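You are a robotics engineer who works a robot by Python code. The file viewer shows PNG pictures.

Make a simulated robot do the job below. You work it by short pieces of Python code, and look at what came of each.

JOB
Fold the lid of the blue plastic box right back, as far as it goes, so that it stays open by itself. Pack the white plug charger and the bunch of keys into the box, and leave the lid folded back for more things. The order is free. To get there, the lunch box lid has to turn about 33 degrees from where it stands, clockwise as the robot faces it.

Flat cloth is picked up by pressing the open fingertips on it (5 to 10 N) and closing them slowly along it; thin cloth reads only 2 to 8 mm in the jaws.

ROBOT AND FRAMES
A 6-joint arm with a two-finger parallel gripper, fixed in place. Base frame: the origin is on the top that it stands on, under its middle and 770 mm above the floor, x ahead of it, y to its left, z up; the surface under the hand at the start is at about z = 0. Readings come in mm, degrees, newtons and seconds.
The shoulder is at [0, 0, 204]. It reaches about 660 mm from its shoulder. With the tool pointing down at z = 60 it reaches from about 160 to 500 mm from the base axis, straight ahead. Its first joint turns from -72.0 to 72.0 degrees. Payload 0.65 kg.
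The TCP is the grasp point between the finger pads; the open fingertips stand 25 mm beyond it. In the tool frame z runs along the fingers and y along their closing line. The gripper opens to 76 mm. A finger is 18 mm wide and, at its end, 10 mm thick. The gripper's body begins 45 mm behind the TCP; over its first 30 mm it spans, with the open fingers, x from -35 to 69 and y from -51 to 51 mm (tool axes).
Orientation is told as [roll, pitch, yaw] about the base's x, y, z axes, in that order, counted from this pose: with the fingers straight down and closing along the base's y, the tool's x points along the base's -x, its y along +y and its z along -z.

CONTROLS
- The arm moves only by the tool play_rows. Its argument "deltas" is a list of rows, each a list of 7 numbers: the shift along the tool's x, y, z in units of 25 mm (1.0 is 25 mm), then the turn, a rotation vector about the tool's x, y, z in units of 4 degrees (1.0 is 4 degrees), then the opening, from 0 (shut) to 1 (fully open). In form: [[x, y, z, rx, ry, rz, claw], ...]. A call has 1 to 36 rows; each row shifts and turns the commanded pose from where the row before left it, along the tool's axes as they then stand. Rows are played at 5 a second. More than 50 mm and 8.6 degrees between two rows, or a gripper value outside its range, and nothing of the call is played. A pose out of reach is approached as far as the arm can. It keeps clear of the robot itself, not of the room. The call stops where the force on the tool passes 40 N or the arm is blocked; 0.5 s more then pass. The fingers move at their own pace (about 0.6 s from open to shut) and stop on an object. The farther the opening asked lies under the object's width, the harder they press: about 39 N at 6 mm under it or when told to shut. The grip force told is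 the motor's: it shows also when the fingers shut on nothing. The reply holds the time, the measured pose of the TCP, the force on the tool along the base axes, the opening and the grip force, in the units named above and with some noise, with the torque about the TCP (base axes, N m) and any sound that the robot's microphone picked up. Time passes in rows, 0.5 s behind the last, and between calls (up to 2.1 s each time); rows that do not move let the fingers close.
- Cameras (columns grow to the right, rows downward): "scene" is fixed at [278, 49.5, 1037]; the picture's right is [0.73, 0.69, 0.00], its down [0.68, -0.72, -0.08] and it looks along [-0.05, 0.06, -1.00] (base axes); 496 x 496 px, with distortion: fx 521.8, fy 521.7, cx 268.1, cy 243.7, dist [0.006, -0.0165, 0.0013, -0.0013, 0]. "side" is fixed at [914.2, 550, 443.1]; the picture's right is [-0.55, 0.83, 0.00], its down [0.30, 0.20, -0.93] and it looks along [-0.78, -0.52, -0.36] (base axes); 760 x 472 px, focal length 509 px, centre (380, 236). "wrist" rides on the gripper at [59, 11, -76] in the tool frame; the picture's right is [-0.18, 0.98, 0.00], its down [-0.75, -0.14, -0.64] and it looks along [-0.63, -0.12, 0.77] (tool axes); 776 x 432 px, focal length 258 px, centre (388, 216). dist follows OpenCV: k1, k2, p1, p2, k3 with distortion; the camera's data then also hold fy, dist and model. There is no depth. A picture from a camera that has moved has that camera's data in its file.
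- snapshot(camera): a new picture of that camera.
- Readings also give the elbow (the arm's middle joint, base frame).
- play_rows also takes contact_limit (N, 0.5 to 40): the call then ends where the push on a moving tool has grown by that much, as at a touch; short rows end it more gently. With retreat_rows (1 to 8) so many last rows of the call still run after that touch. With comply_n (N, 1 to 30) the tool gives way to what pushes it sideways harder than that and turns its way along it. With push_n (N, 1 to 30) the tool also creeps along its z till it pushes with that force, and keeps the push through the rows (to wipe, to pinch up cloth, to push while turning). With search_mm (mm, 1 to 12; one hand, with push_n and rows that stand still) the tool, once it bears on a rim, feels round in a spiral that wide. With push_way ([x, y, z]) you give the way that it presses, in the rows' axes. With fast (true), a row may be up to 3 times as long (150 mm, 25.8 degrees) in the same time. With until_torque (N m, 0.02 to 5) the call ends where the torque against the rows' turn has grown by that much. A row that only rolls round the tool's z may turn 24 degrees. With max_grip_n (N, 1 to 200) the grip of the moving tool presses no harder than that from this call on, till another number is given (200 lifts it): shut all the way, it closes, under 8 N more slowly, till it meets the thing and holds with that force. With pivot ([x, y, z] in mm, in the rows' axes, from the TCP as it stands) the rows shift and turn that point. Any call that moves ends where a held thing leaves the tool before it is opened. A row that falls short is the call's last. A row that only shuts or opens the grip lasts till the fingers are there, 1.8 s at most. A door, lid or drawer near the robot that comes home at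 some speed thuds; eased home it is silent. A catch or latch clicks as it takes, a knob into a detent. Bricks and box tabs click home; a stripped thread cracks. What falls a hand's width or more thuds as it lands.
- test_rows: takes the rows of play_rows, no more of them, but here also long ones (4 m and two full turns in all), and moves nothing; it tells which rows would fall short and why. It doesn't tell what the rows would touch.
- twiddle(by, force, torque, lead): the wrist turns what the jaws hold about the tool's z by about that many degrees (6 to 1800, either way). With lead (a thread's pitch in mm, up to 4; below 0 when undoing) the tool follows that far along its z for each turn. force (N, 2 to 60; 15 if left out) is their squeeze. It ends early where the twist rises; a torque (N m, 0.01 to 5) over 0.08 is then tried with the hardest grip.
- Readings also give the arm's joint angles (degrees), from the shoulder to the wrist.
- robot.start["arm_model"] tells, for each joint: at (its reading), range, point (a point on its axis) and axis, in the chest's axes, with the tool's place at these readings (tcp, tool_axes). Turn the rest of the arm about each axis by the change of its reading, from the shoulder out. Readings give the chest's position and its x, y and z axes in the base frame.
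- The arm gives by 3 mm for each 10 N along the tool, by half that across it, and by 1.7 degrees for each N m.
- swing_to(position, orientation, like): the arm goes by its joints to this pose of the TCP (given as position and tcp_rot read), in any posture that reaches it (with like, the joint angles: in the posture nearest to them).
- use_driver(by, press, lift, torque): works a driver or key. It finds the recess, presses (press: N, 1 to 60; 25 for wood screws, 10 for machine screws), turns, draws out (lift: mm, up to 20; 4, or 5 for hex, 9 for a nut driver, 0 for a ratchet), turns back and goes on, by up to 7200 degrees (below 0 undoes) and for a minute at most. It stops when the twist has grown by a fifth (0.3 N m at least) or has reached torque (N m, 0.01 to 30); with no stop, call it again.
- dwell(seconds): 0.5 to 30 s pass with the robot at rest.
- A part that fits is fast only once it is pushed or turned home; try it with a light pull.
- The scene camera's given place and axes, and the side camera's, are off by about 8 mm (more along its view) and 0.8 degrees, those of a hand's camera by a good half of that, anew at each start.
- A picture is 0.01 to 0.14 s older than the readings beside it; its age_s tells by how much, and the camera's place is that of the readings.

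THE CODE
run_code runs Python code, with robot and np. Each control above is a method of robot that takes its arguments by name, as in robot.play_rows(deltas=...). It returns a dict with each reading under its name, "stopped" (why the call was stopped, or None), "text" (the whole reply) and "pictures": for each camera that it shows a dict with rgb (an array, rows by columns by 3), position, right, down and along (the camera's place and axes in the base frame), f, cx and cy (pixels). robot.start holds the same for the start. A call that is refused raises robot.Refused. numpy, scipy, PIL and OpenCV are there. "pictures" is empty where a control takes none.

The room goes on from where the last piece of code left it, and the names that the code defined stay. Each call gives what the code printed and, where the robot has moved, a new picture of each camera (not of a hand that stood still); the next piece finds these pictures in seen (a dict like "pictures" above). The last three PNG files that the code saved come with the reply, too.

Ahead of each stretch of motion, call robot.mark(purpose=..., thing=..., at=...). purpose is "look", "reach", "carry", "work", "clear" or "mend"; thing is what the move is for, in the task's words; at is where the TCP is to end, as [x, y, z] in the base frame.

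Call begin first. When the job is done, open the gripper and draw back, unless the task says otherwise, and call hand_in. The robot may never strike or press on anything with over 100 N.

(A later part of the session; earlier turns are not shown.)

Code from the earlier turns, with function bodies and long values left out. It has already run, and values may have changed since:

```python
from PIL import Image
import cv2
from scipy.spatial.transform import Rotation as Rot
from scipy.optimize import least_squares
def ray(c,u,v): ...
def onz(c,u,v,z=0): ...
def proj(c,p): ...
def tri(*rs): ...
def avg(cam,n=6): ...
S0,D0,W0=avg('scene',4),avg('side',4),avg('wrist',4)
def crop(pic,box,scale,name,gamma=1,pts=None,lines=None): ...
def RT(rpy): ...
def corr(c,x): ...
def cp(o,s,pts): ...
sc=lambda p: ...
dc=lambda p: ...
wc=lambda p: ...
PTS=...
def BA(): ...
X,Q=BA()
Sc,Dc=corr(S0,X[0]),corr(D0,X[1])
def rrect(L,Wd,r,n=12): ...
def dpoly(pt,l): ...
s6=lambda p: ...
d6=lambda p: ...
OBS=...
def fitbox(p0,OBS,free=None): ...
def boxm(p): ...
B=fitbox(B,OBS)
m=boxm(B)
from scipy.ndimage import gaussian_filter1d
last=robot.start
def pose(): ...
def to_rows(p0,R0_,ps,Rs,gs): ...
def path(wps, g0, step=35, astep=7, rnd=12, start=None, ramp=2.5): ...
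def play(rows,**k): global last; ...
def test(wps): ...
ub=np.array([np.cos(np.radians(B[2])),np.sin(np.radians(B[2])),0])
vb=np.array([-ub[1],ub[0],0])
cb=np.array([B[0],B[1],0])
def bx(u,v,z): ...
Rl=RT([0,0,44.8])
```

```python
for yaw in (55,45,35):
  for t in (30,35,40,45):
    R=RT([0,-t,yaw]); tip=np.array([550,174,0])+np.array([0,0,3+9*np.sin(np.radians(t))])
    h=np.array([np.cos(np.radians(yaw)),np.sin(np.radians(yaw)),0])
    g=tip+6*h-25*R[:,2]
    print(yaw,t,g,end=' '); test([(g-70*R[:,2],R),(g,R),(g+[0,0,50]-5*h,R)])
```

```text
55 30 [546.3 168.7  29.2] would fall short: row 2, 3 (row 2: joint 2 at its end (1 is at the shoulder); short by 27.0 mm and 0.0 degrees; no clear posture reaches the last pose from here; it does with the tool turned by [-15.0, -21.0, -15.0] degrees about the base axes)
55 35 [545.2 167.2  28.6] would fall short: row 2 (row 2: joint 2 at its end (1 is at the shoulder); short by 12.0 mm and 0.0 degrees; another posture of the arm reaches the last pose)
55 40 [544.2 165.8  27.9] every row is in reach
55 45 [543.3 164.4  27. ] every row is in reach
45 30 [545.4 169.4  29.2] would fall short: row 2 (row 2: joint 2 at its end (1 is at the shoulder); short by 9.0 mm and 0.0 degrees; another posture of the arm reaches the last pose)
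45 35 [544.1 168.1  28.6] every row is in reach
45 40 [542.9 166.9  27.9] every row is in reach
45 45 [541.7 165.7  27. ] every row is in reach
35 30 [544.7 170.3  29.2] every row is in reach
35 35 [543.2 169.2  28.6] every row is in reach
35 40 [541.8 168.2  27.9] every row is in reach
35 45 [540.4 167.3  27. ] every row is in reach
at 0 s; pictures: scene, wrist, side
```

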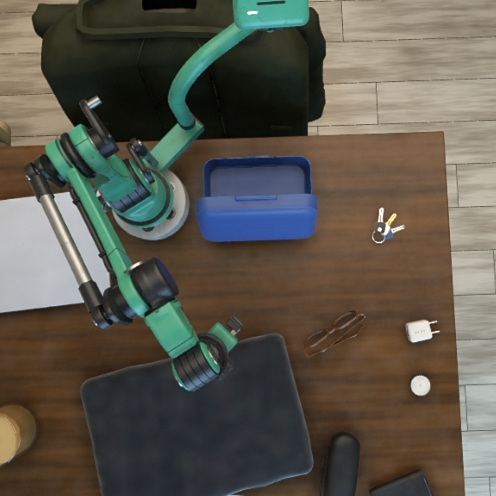

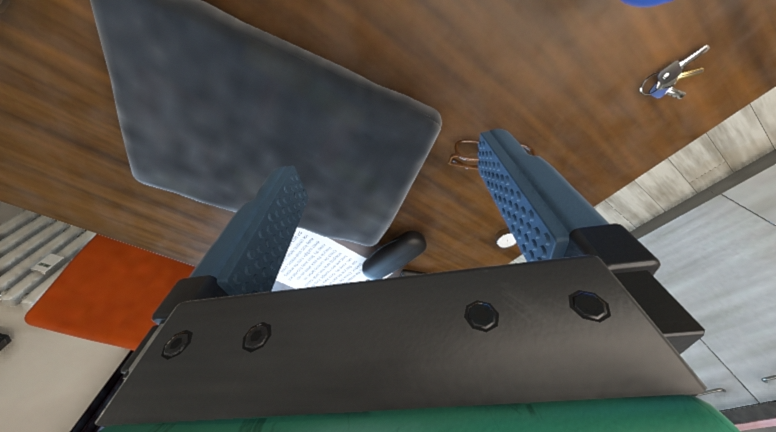

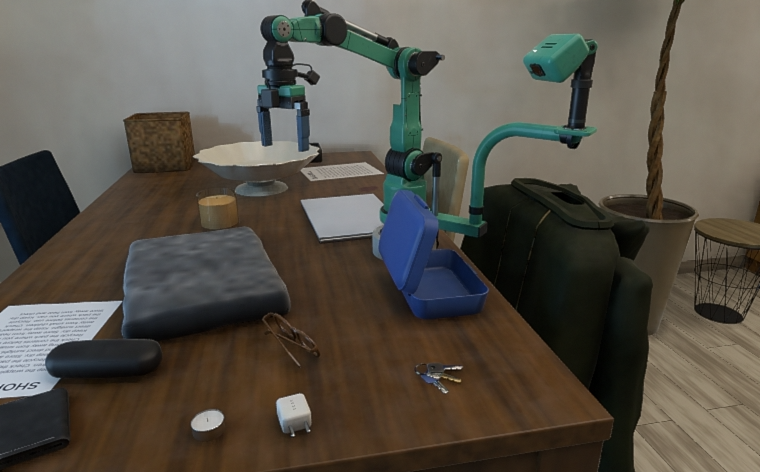

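```python
Rl=RT([0,0,B[2]-90])
seq=[(bx(10,-10,245),Rl),(bx(10,-10,185),Rl),(bx(10,-105,187),Rl),([350,265,150],RT([0,0,-85])),([370,275,25],RT([0,0,-85])),([350,265,120],RT([0,0,-85])),(bx(-20,0,120),RT([0,0,-80])),(bx(-20,0,32),RT([0,0,-80])),(bx(-20,0,120),RT([0,0,-80])),([350,265,150],RT([0,20,-100]))]
test(seq)
for t in (40,42):
    R=RT([0,t,-125]); h=np.array([np.cos(np.radians(55)),np.sin(np.radians(55)),0])
    g=np.array([550,174,3+9*np.sin(np.radians(t))])+8*h-25*R[:,2]
    s2=seq+[(g+[0,0,70]-25*h,R),(g,R),(g+[0,0,70]-5*h,R)]
    print(t,g,R[:,2]);test(s2)
for t in (40,30,20):
  for u in (45,60):
    R=RT([0,t,-120]); print(t,u,end=' '); test(s2+[(bx(200,0,130),R),(bx(u-10,0,120),R),(bx(u-10,0,33),R)])
```

```text
would fall short: row 8 (row 8: joint 3 at its end (1 is at the shoulder); short by 6.0 mm and 0.0 degrees; another posture of the arm reaches the last pose)
40 [545.4 167.4  27.9] [ 0.4  0.5 -0.8]
would fall short: row 8, 12 (row 8: joint 3 at its end (1 is at the shoulder); short by 6.0 mm and 0.0 degrees; another posture of the arm reaches the last pose)
42 [545.  166.9  27.6] [ 0.4  0.5 -0.7]
would fall short: row 8, 12 (row 8: joint 3 at its end (1 is at the shoulder); short by 6.0 mm and 0.0 degrees; another posture of the arm reaches the last pose)
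40 45 would fall short: row 8, 12, 15, 16 (row 8: joint 3 at its end (1 is at the shoulder); short by 6.0 mm and 0.0 degrees; no clear posture reaches the last pose from here; it does with the tool turned by [-26.0, 15.0, 0.0] degrees about the base axes)
40 60 would fall short: row 8, 12, 16 (row 8: joint 3 at its end (1 is at the shoulder); short by 6.0 mm and 0.0 degrees; no clear posture reaches the last pose from here; it does with the tool turned by [-26.0, 15.0, 0.0] degrees about the base axes)
30 45 would fall short: row 8, 12, 16 (row 8: joint 3 at its end (1 is at the shoulder); short by 6.0 mm and 0.0 degrees; no clear posture reaches the last pose from here; it does with the tool turned by [-26.0, 15.0, 0.0] degrees about the base axes)
30 60 would fall short: row 8, 12, 16 (row 8: joint 3 at its end (1 is at the shoulder); short by 6.0 mm and 0.0 degrees; no clear posture reaches the last pose from here; it does with the tool turned by [-26.0, 15.0, 0.0] degrees about the base axes)
20 45 would fall short: row 8, 12, 16 (row 8: joint 3 at its end (1 is at the shoulder); short by 6.0 mm and 0.0 degrees; no clear posture reaches the last pose from here; it does with the tool turned by [-13.0, 8.0, 0.0] degrees about the base axes)
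20 60 would fall short: row 8, 12, 16 (row 8: joint 3 at its end (1 is at the shoulder); short by 6.0 mm and 0.0 degrees; no clear posture reaches the last pose from here; it does with the tool turned by [-13.0, 8.0, 0.0] degrees about the base axes)
at 0 s; pictures: scene, wrist, side
```

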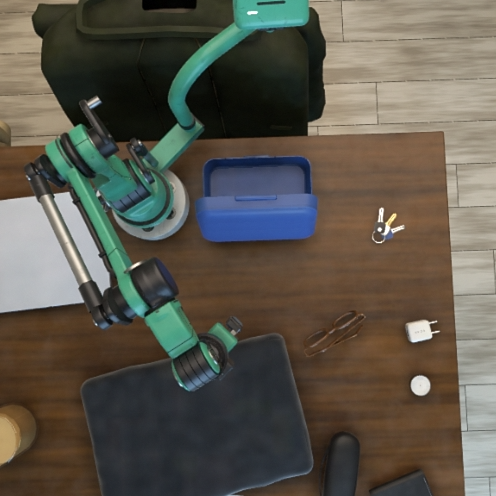

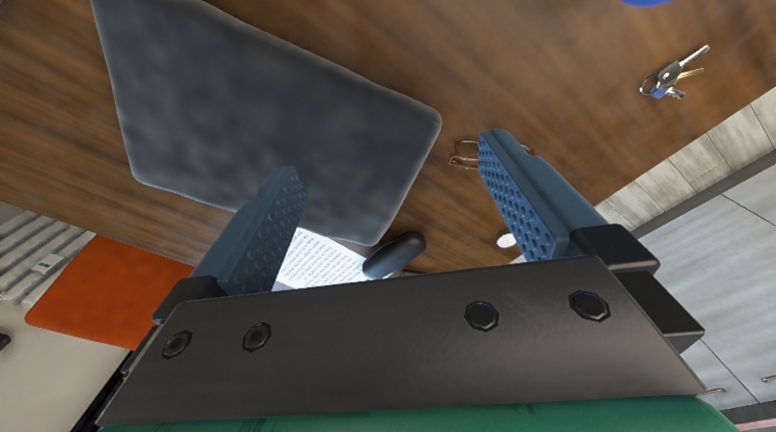

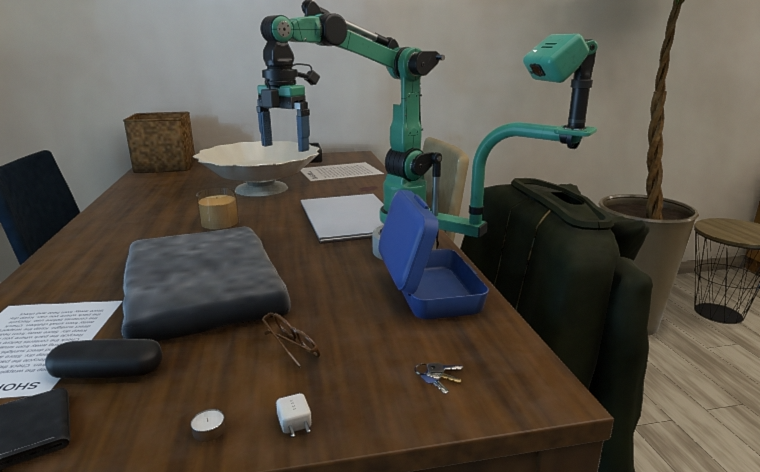

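```python
def tq(wps):
    p0,Ra=pose(); return robot.test_rows(deltas=to_rows(p0,Ra,[np.array(w[0],float) for w in wps],[w[1] for w in wps],[76]*len(wps)))['text'][:130]
pre=[([350,265,150],RT([0,20,-100]))]
for yaw,t in ((-125,40),(-125,45),(-130,38),(-130,42),(-135,35),(-135,38)):
    R=RT([0,t,yaw]); h=-np.array([np.cos(np.radians(yaw)),np.sin(np.radians(yaw)),0])
    g=np.array([550,174,3+9*np.sin(np.radians(t))])+5*h-25*R[:,2]
    print(yaw,t,tq(pre+[(g+[0,0,70]-25*h,R),(g,R),(g+[0,0,70]-10*h,R)]))
for yaw in (-118,-100):
  for t in (10,15,20,25):
    R=RT([0,t,yaw]); print(yaw,t,tq(pre+[(bx(48,0,120),R),(bx(48,0,38),R)]))
for u in (-10,-20,-30):
  for t in (0,8):
    R=Rot.from_rotvec(vb*np.radians(t)).as_matrix()@RT([0,0,-75]); print(u,t,tq(pre+[(bx(u,0,120),R),(bx(u,0,32),R)]))
```

```text
-125 40 every row is in reach
-125 45 every row is in reach
-130 38 every row is in reach
-130 42 every row is in reach
-135 35 every row is in reach
-135 38 every row is in reach
-118 10 every row is in reach
-118 15 every row is in reach
-118 20 would fall short: row 3 (row 3: joint 3 at its end (1 is at the shoulder); short by 5.0 mm and 0.0 degrees; no clear posture reach
-118 25 would fall short: row 3 (row 3: joint 3 at its end (1 is at the shoulder); short by 14.0 mm and 0.0 degrees; no clear posture reac
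-100 10 every row is in reach
-100 15 every row is in reach
-100 20 every row is in reach
-100 25 would fall short: row 3 (row 3: joint 3 at its end (1 is at the shoulder); short by 11.0 mm and 0.0 degrees; no clear posture reac
-10 0 every row is in reach
-10 8 every row is in reach
-20 0 would fall short: row 3 (row 3: joint 3 at its end (1 is at the shoulder); short by 6.0 mm and 0.0 degrees; no clear posture reach
-20 8 every row is in reach
-30 0 would fall short: row 3 (row 3: joint 3 at its end (1 is at the shoulder); short by 8.0 mm and 0.0 degrees; no clear posture reach
-30 8 would fall short: row 3 (row 3: joint 3 at its end (1 is at the shoulder); short by 4.0 mm and 0.0 degrees; no clear posture reach
at 0 s; pictures: scene, wrist, side
```

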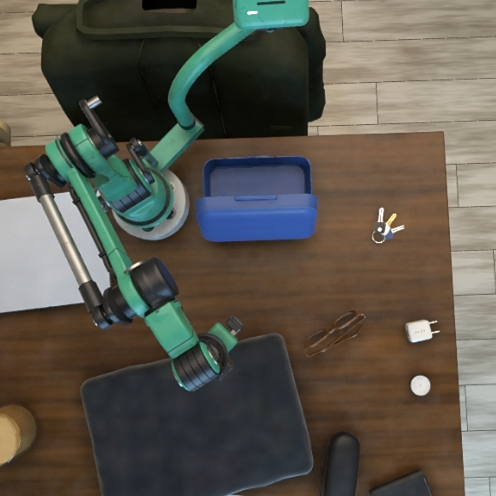

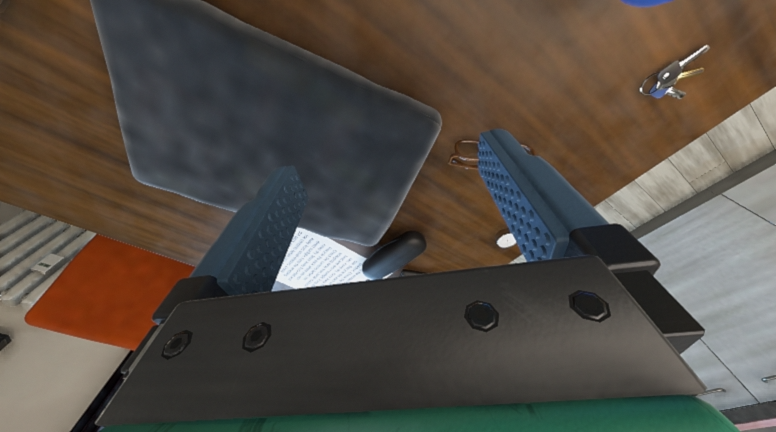

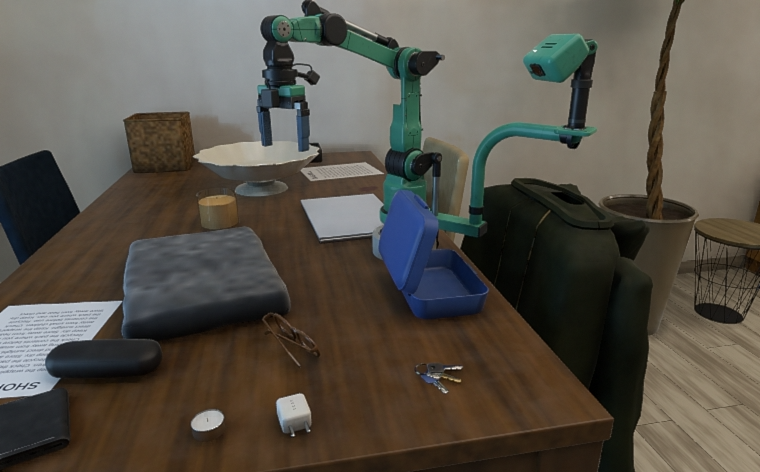

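```python
Rl=RT([0,0,B[2]-90]); G=56
tgt=bx(8,-6,184)
rows=path([(bx(8,-40,258),Rl,G),(bx(8,-4,240),Rl,G),(tgt,Rl,G)],76,step=36,rnd=10)
print(robot.test_rows(deltas=rows)['text'])
robot.mark(purpose='reach',thing='lid of the blue plastic box',at=tgt.tolist())
r=play(rows)
```

```text
every row is in reach
12 rows
t: 2.9
position: [148.3, 157.5, 182.6]
tcp_rot: [0.2, 0.1, -45.1]
ft_force: [0.1, 0.4, -0.4]
wrist_torque: [-0.01, 0.0, -0.02]
gripper_width: 56.0
grip_force: 0.1
joint angles: [-46.5, -23.5, 0.0, 101.1, 0.1, 89.8, 91.6]
elbow: [-53.6, -58.7, 387.1]
joints allow a turn about the tool's z of: [80.0, -260.0]
at 3 s; pictures: scene, wrist, side
```

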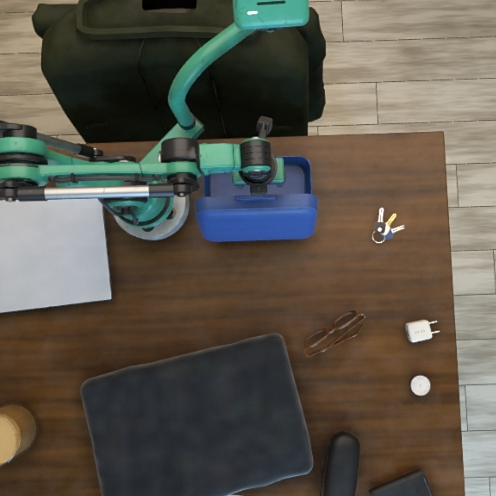

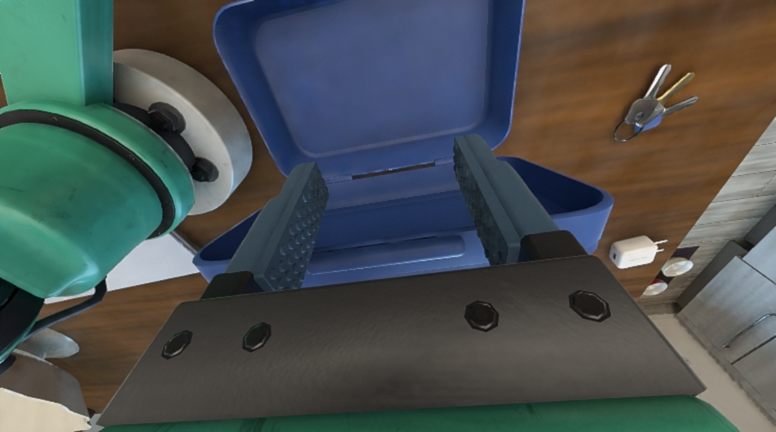

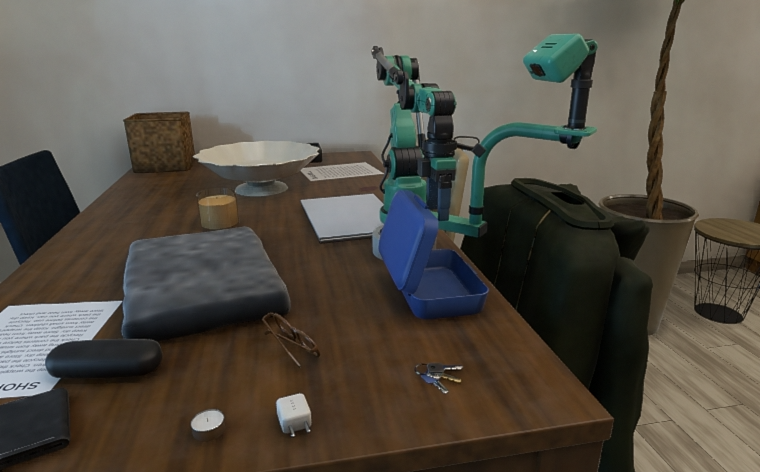

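```python
S1,D1,W1=seen['scene'],seen['side'],seen['wrist']
Wc=corr(W1,X[2])
crop(Wc,(170,0,700,300),2,'a.png',0.7,lines=[proj(Wc,l) for l in m.values()],pts=proj(Wc,np.array(list(Q.values()))))
crop(Wc,(600,50,710,150),8,'b.png',1,pts=proj(Wc,np.array(list(Q.values()))))
crop(Wc,(600,220,710,300),8,'c.png',1,pts=proj(Wc,np.array(list(Q.values()))))
```

```text
at 3 s; pictures: a.png, b.png, c.png
```

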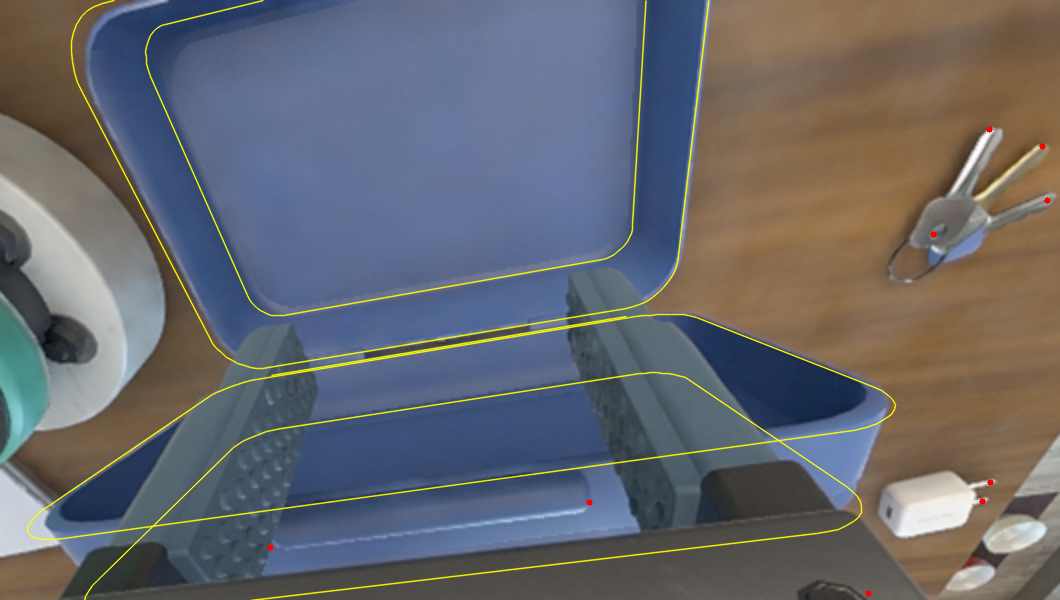

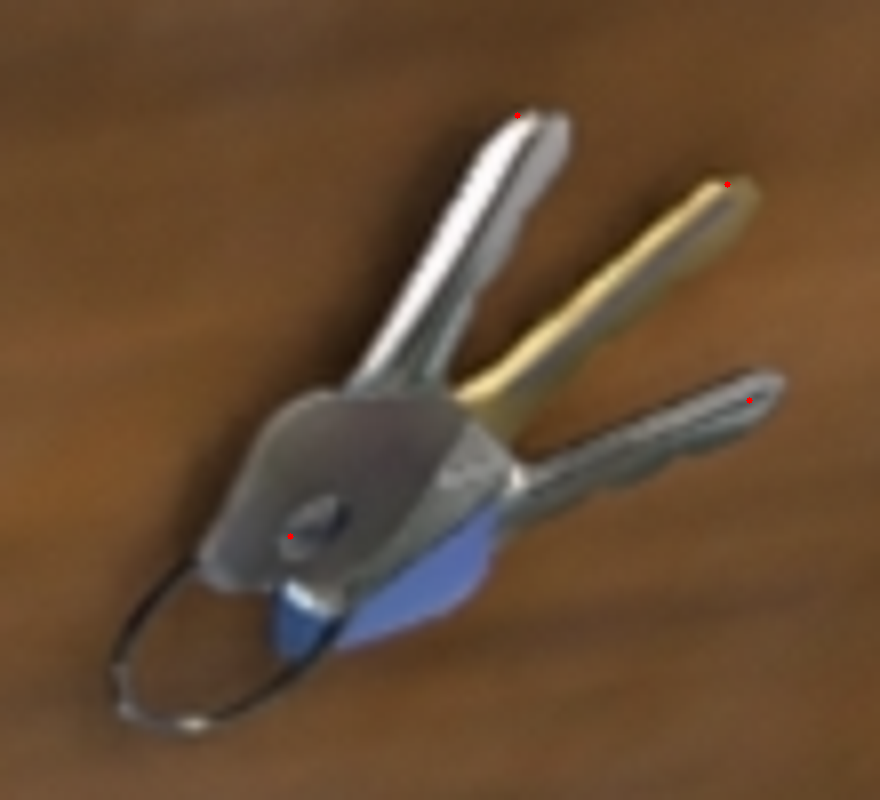

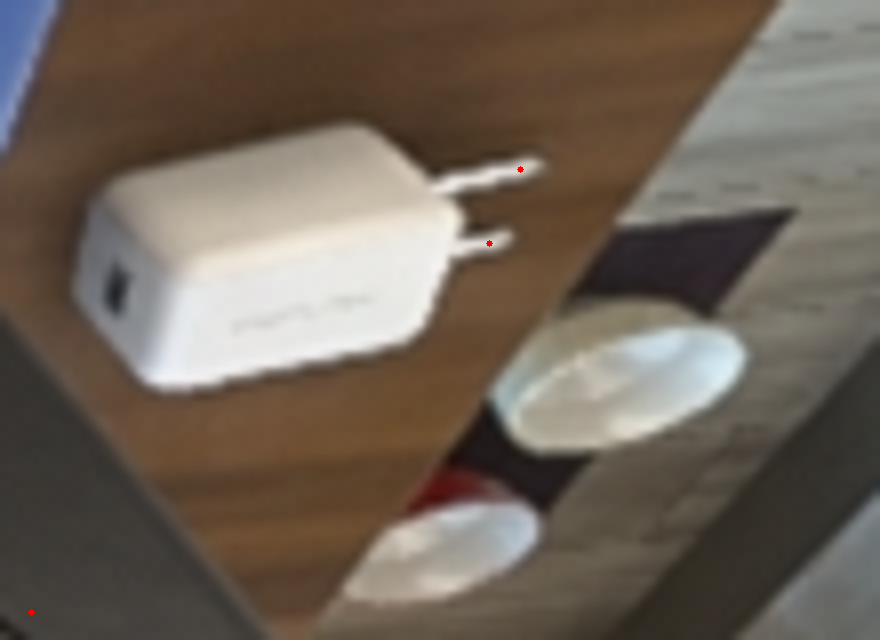

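```python
HV=-B[4]/2-B[9]; HZ=B[5]+B[10]; LL=B[4]+B[9]
def lidtcp(a): return bx(7,HV+LL*np.cos(np.radians(a))+9,HZ+LL*np.sin(np.radians(a))+5)
ps=[bx(7,-10,183),bx(7,-15,183)]+[lidtcp(a) for a in np.linspace(72.2,105.2,18)]
p0,Ra=pose()
rows=to_rows(p0,Ra,ps,[Rl]*len(ps),[G]*len(ps))
robot.mark(purpose='work',thing='lid of the blue plastic box',at=ps[-1].tolist())
r=play(rows,contact_limit=3.0); print(ps[-1])
```

```text
20 rows
t: 7.3
position: [217.7, 89.8, 186.8]
tcp_rot: [-0.3, -0.3, -45.0]
ft_force: [-1.3, -0.3, 1.5]
wrist_torque: [0.02, 0.03, 0.0]
gripper_width: 56.0
grip_force: 0.0
joint angles: [-22.7, -17.5, 0.0, 102.2, -0.4, 90.1, 67.7]
elbow: [-53.6, -20.3, 396.7]
joints allow a turn about the tool's z of: [100.0, -240.0]
[216.1  90.4 184.8]
at 7 s; pictures: scene, wrist, side
```

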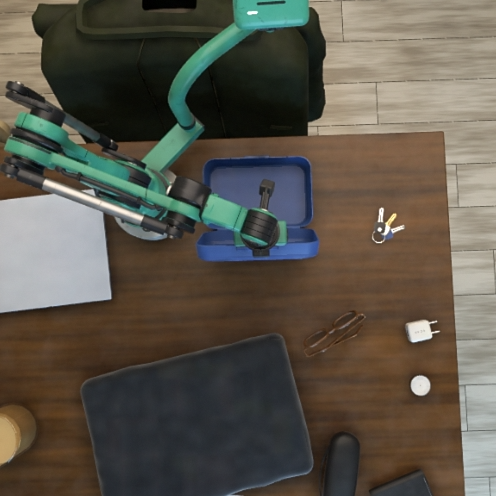

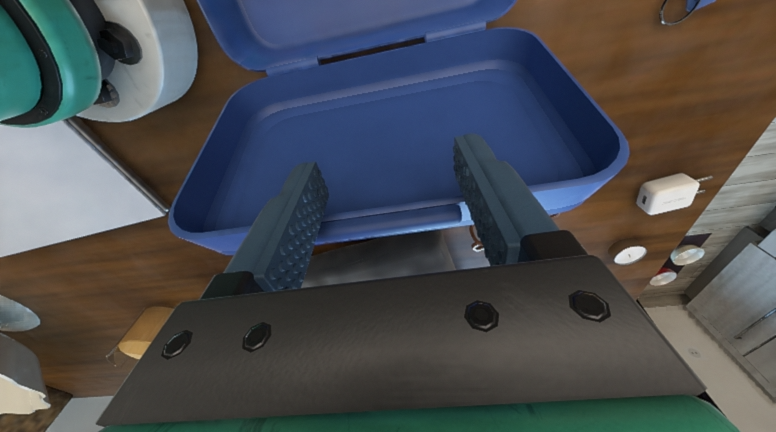

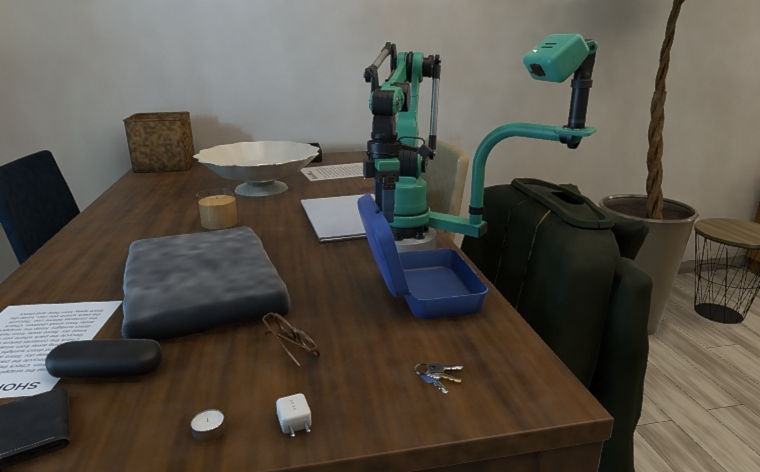

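```python
S2,D2,W2=seen['scene'],seen['side'],seen['wrist']
B2=B.copy();B2[7]=105.2;m2=boxm(B2)
Dc2=corr(D2,X[1]);Sc2=corr(S2,X[0]);Wc2=corr(W2,X[2])
crop(Dc2,(340,175,500,335),6,'a.png',0.6,lines=[proj(Dc2,l) for l in m2.values()])
crop(Wc2,(150,0,680,300),2,'b.png',0.7,lines=[proj(Wc2,l) for l in m2.values()])
def shift(a,b,box):
    f=lambda c:cv2.GaussianBlur(np.asarray(c['rgb'],np.float32)[...,2],(0,0),0.7)
    x0,y0,x1,y1=box; M=np.array([[1,0,x0],[0,1,y0]],np.float32)
    _,M=cv2.findTransformECC(f(a)[y0:y1,x0:x1].copy(),f(b),M,cv2.MOTION_TRANSLATION)
    return np.round(M[:,2]-[x0,y0],2).tolist()
print(shift(D0,D2,(465,275,495,318)),shift(D0,D2,(410,355,470,400)),shift(S0,S2,(285,150,320,180)),shift(S0,S2,(198,152,230,180)))
for i in range(3): print(robot.snapshot(camera='side').get('ft_force'))
```

```text
[-0.6, -0.76] [0.06, -0.0] [-0.0, 0.37] [-0.03, -0.04]
None
None
None
at 7 s; pictures: a.png, b.png
```

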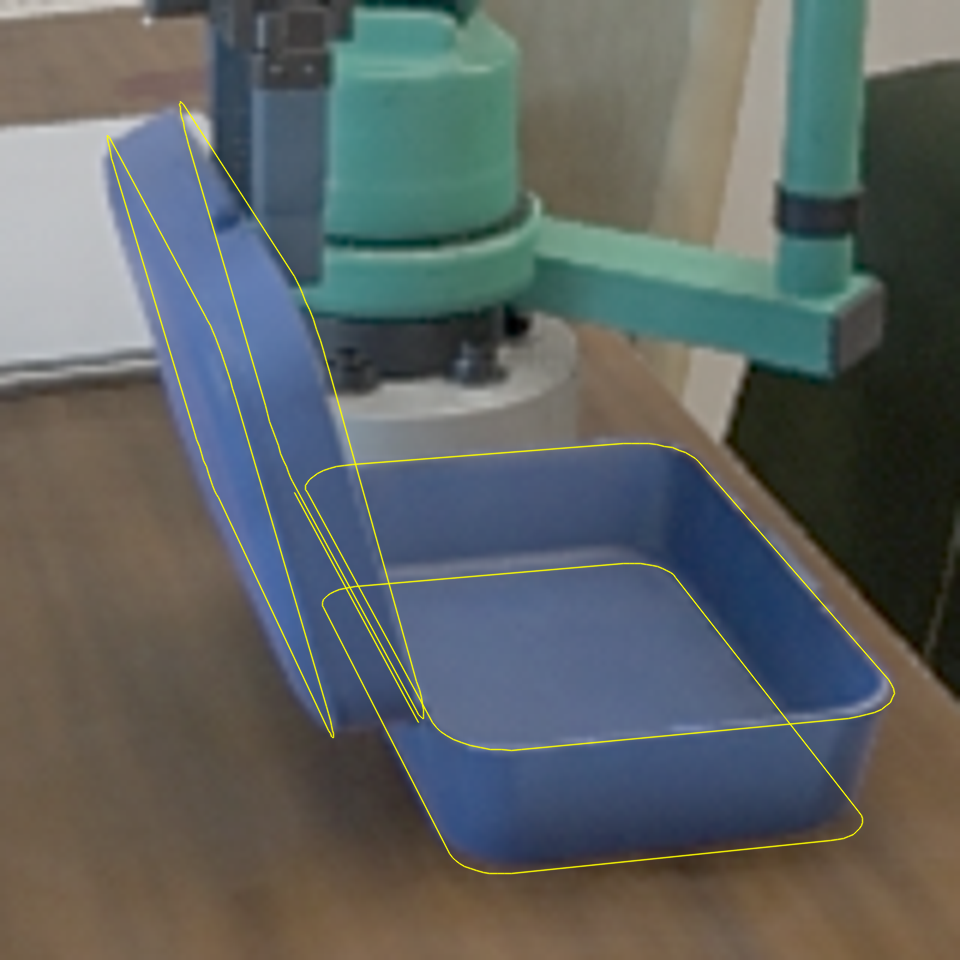

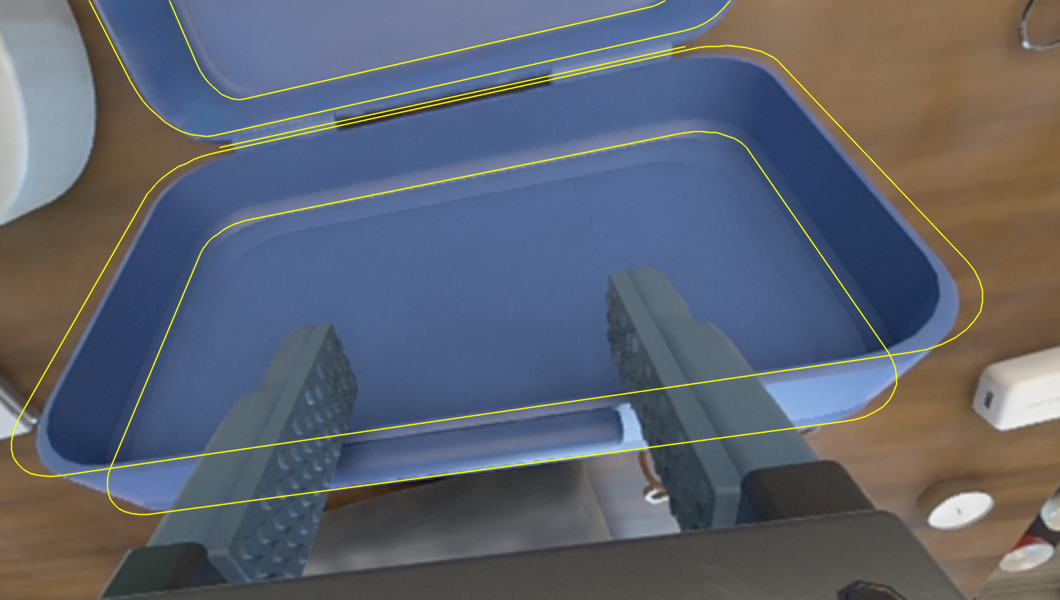

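```python
D2=avg('side',4);S2=avg('scene',4)
for n,b in dict(frontnear=(468,280,495,318),backnear=(412,296,435,324),frontfar=(440,244,465,262),keys=(410,355,470,400)).items(): print(n,shift(D0,D2,b))
print(shift(S0,S2,(285,150,320,180)),shift(S0,S2,(200,152,230,180)))
crop(D0,(390,240,500,330),8,'a.png',0.6);crop(D2,(390,240,500,330),8,'b.png',0.6)
crop(D2,(340,175,430,310),8,'c.png',0.6)
```

```text
frontnear [-0.64, -0.73]
backnear [1.15, 0.45]
frontfar [-0.02, -0.31]
keys [0.05, -0.03]
[-0.0, 0.36] [0.02, -0.09]
at 7 s; pictures: a.png, b.png, c.png
```

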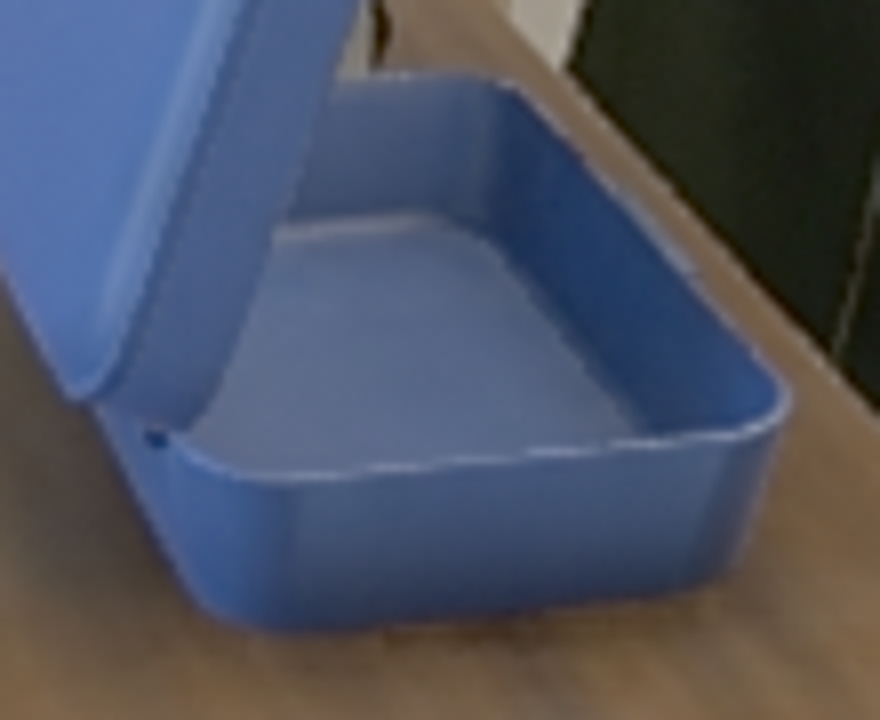

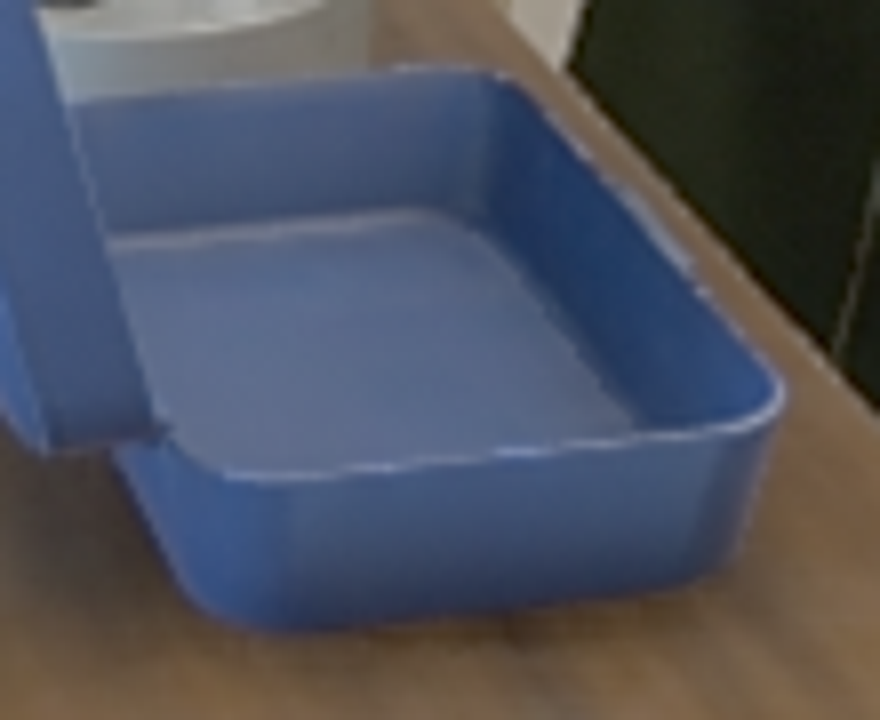

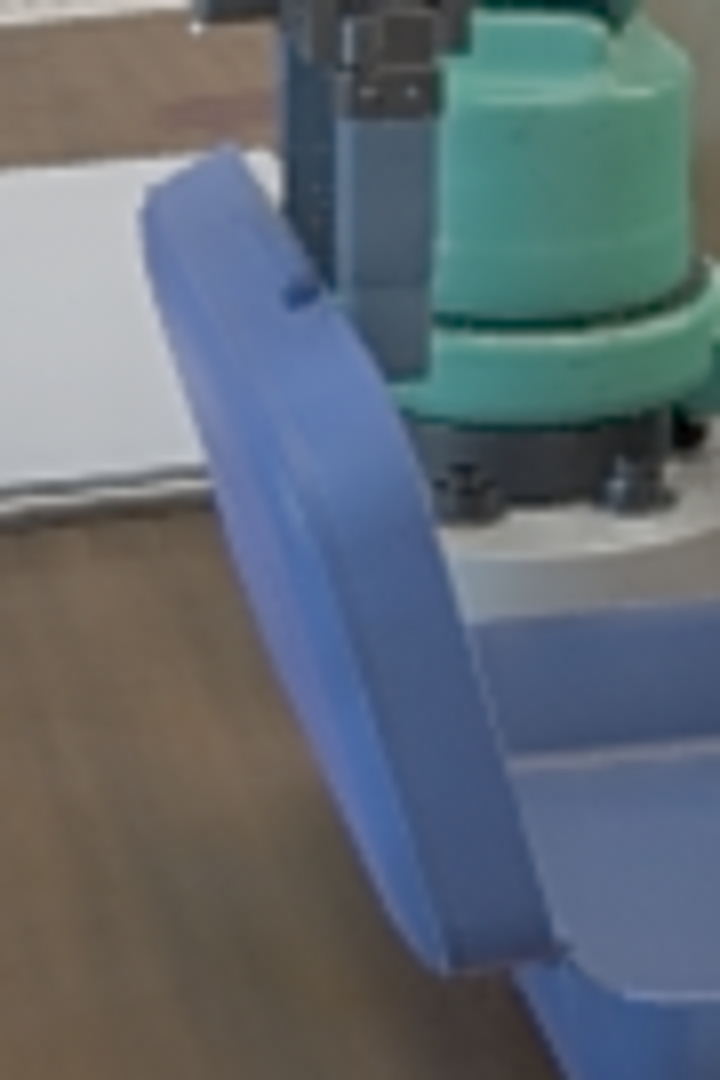

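```python
w1=lambda p:cp((600,50),8,p); w1b=lambda p:cp((600,220),8,p)
PTS['k1'][2].append((2,W1,w1((548,112))));PTS['k2'][2].append((2,W1,w1((745,180))));PTS['k3'][2].append((2,W1,w1((780,376))));PTS['khole'][2].append((2,W1,w1((313,527))))
PTS['p1'][2].append((2,W1,w1b((542,163))));PTS['p2'][2].append((2,W1,w1b((511,237))))
X,Q=BA()
def ortho(c,cx,cy,z,half=50,s=8,gamma=.8,marks=()):
    n=2*half*s; j,i=np.meshgrid(np.arange(n),np.arange(n))
    pts=np.stack([cx+(j/s-half),cy-(i/s-half),np.full(j.shape,z)],-1).reshape(-1,3)
    uv=proj(c,pts).reshape(n,n,2).astype(np.float32)-.5
    im=cv2.remap(((np.asarray(c['rgb'],float)/255)**gamma*255).astype(np.uint8),uv[...,0],uv[...,1],cv2.INTER_CUBIC)
    for k in range(-half,half+1,10):
        q=(k+half)*s; ov=im.copy()
        cv2.line(ov,(q,0),(q,n),(255,255,255),1);cv2.line(ov,(0,q),(n,q),(255,255,255),1); im=cv2.addWeighted(ov,.3,im,.7,0)
        cv2.putText(im,str(cx+k),(q+2,12),0,.4,(255,255,0));cv2.putText(im,str(cy-k),(2,q-2),0,.4,(255,255,0))
    for l in marks:
        l=np.array(l); cv2.polylines(im,[np.round(np.c_[(l[:,0]-cx+half)*s,(cy-l[:,1]+half)*s]).astype(np.int32)],True,(0,255,0),1)
    return im
Image.fromarray(np.hstack([ortho(corr(W1,X[2]),370,280,5,s=7),ortho(corr(W0,X[2]),370,280,5,s=7)])).save('a.png')
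Image.fromarray(np.hstack([ortho(corr(S0,X[0]),370,280,5,s=7),ortho(corr(D0,X[1]),370,280,5,s=7)])).save('b.png')
```

```text
[[1.68, -2.31, -0.53, -0.59, -0.39, 0.35], [-2.02, -1.96, -6.85, -0.13, -0.24, 0.12], [0.18, 2.21, 6.12, 0.28, 0.26, 0.28]] 8.333498281130225
k1 [339.5 306.4   6.5]
k2 [367.7 317.2   3.9]
k3 [398.6 311.3   2.1]
khole [365.1 271.2   7.5]
p1 [567.3 213.3  14.3]
p2 [583.3 202.4  14.2]
wick [623.6 100.1  16.4]
tab1 [141.5 110.1 184.3]
tab2 [189.5 158.4 183.8]
corner [326.6 507.6   0.2]
at 7 s; pictures: a.png, b.png
```

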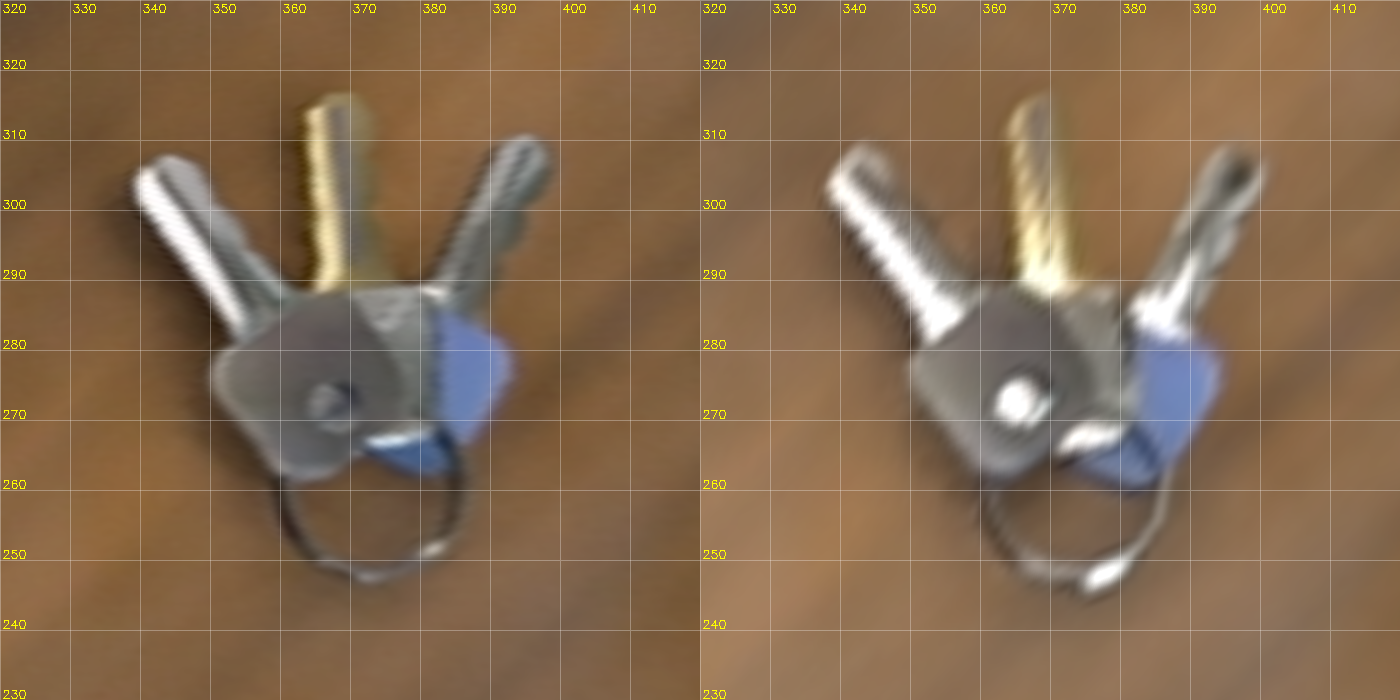

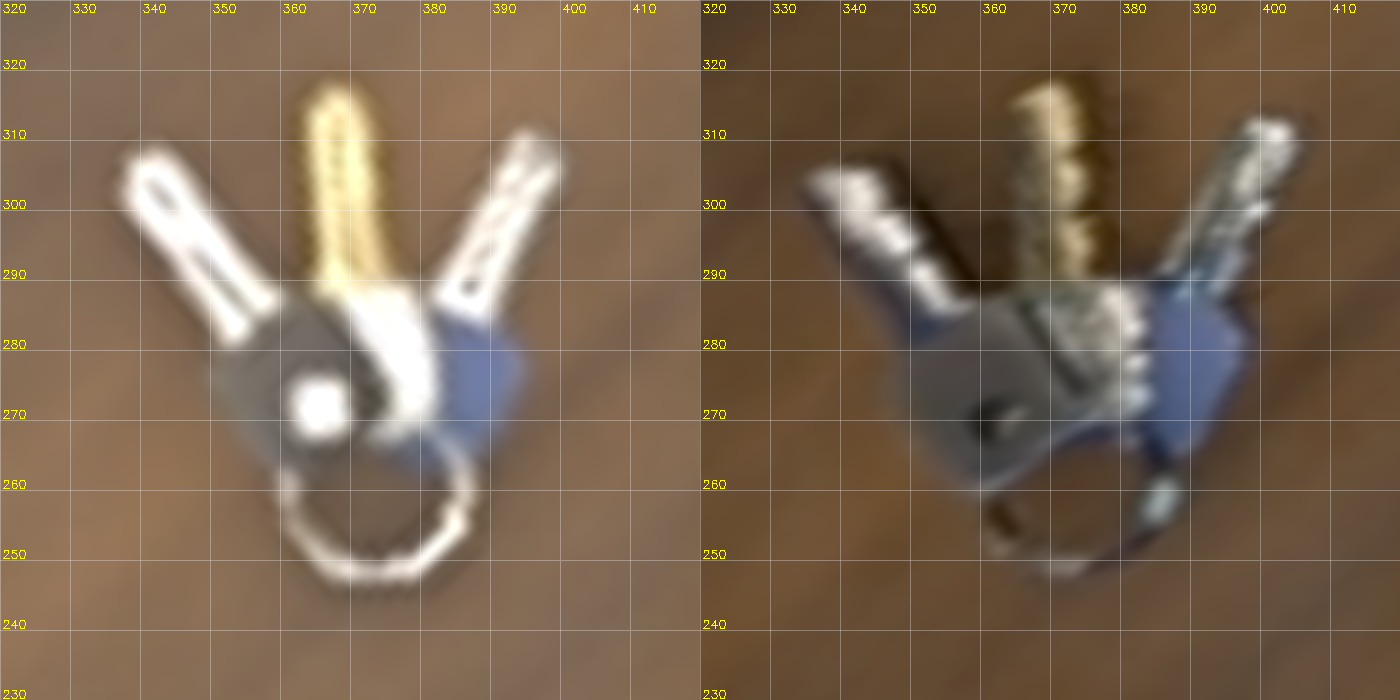

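```python
Rk=RT([0,0,-86]); G=62
tgt=np.array([372,278,62.])
rows=path([(bx(18,-78,188),Rl,56),(bx(165,-66,180),RT([0,0,-64]),G),([372,278,105],Rk,G),(tgt,Rk,G)],56,step=34,rnd=10,ramp=3)
print(robot.test_rows(deltas=rows)['text'])
robot.mark(purpose='reach',thing='bunch of keys',at=[372,278,26])
r=play(rows)
```

```text
every row is in reach
13 rows
t: 10.2
position: [373.1, 277.4, 63.2]
tcp_rot: [0.0, 0.2, -86.3]
ft_force: [-0.1, -0.6, 0.0]
wrist_torque: [0.01, -0.02, 0.02]
gripper_width: 60.8
grip_force: 0.0
joint angles: [-36.6, 62.3, 0.0, 110.0, 0.3, 89.9, 122.9]
elbow: [141.6, 107.7, 296.7]
joints allow a turn about the tool's z of: [50.0, -290.0]
at 10 s; pictures: scene, wrist, side
```

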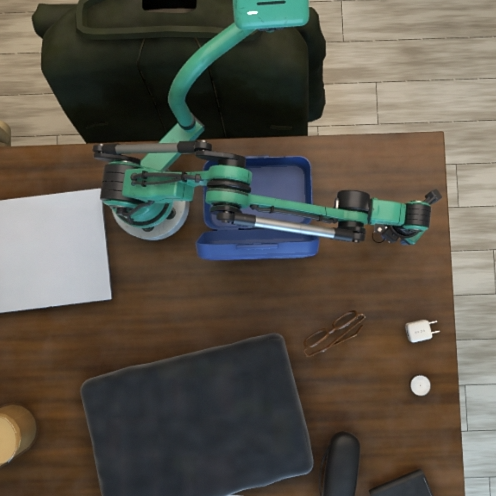

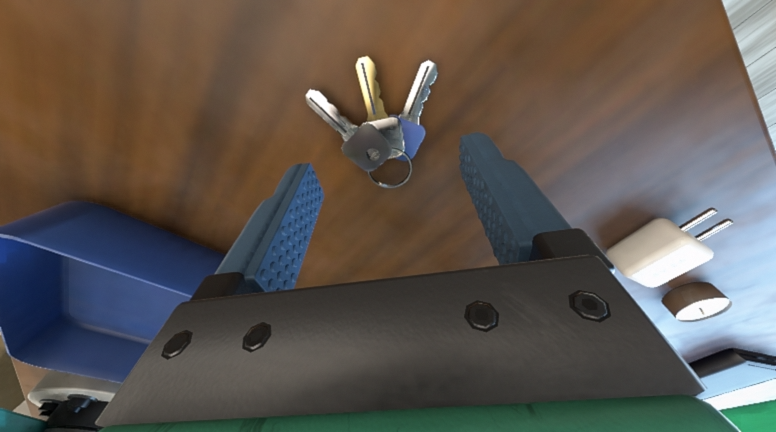

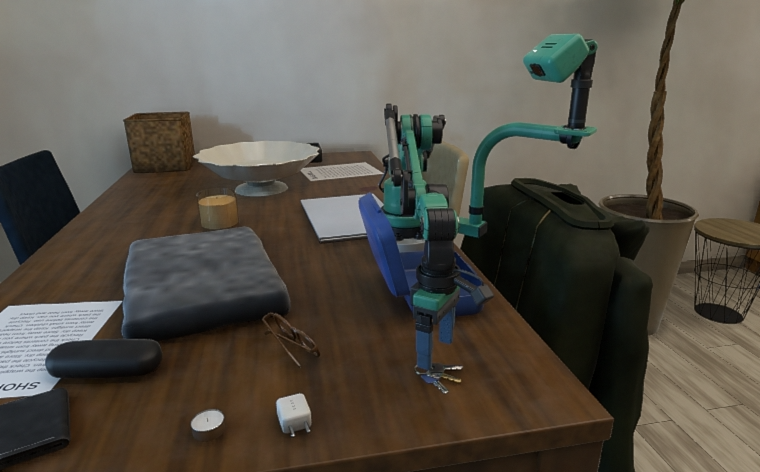

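```python
S3,D3,W3=seen['scene'],seen['side'],seen['wrist']
def foot(p,R,g):
    return [np.array([p+R@np.array([a,s*b,25]) for a,b in((-9,g/2),(9,g/2),(9,g/2+10),(-9,g/2+10))]) for s in(1,-1)]
p,R=pose()
Image.fromarray(ortho(corr(W3,X[2]),370,280,4,marks=foot(p,R,61))).save('a.png')
crop(D3,(340,90,510,400),4,'b.png',.6)
print(shift(D2,D3,(352,190,372,225)),shift(S2,S3,(190,238,215,268)))
crop(D0,(250,0,460,200),5,'c.png',.6,pts=proj(corr(D0,X[1]),[[-1.8,-.8,403.7],[-1,0,203],[281.9,-72.4,464.6],[184,-48,464]]))
```

```text
[1.04, 0.07] [0.25, -0.84]
at 10 s; pictures: a.png, b.png, c.png
```

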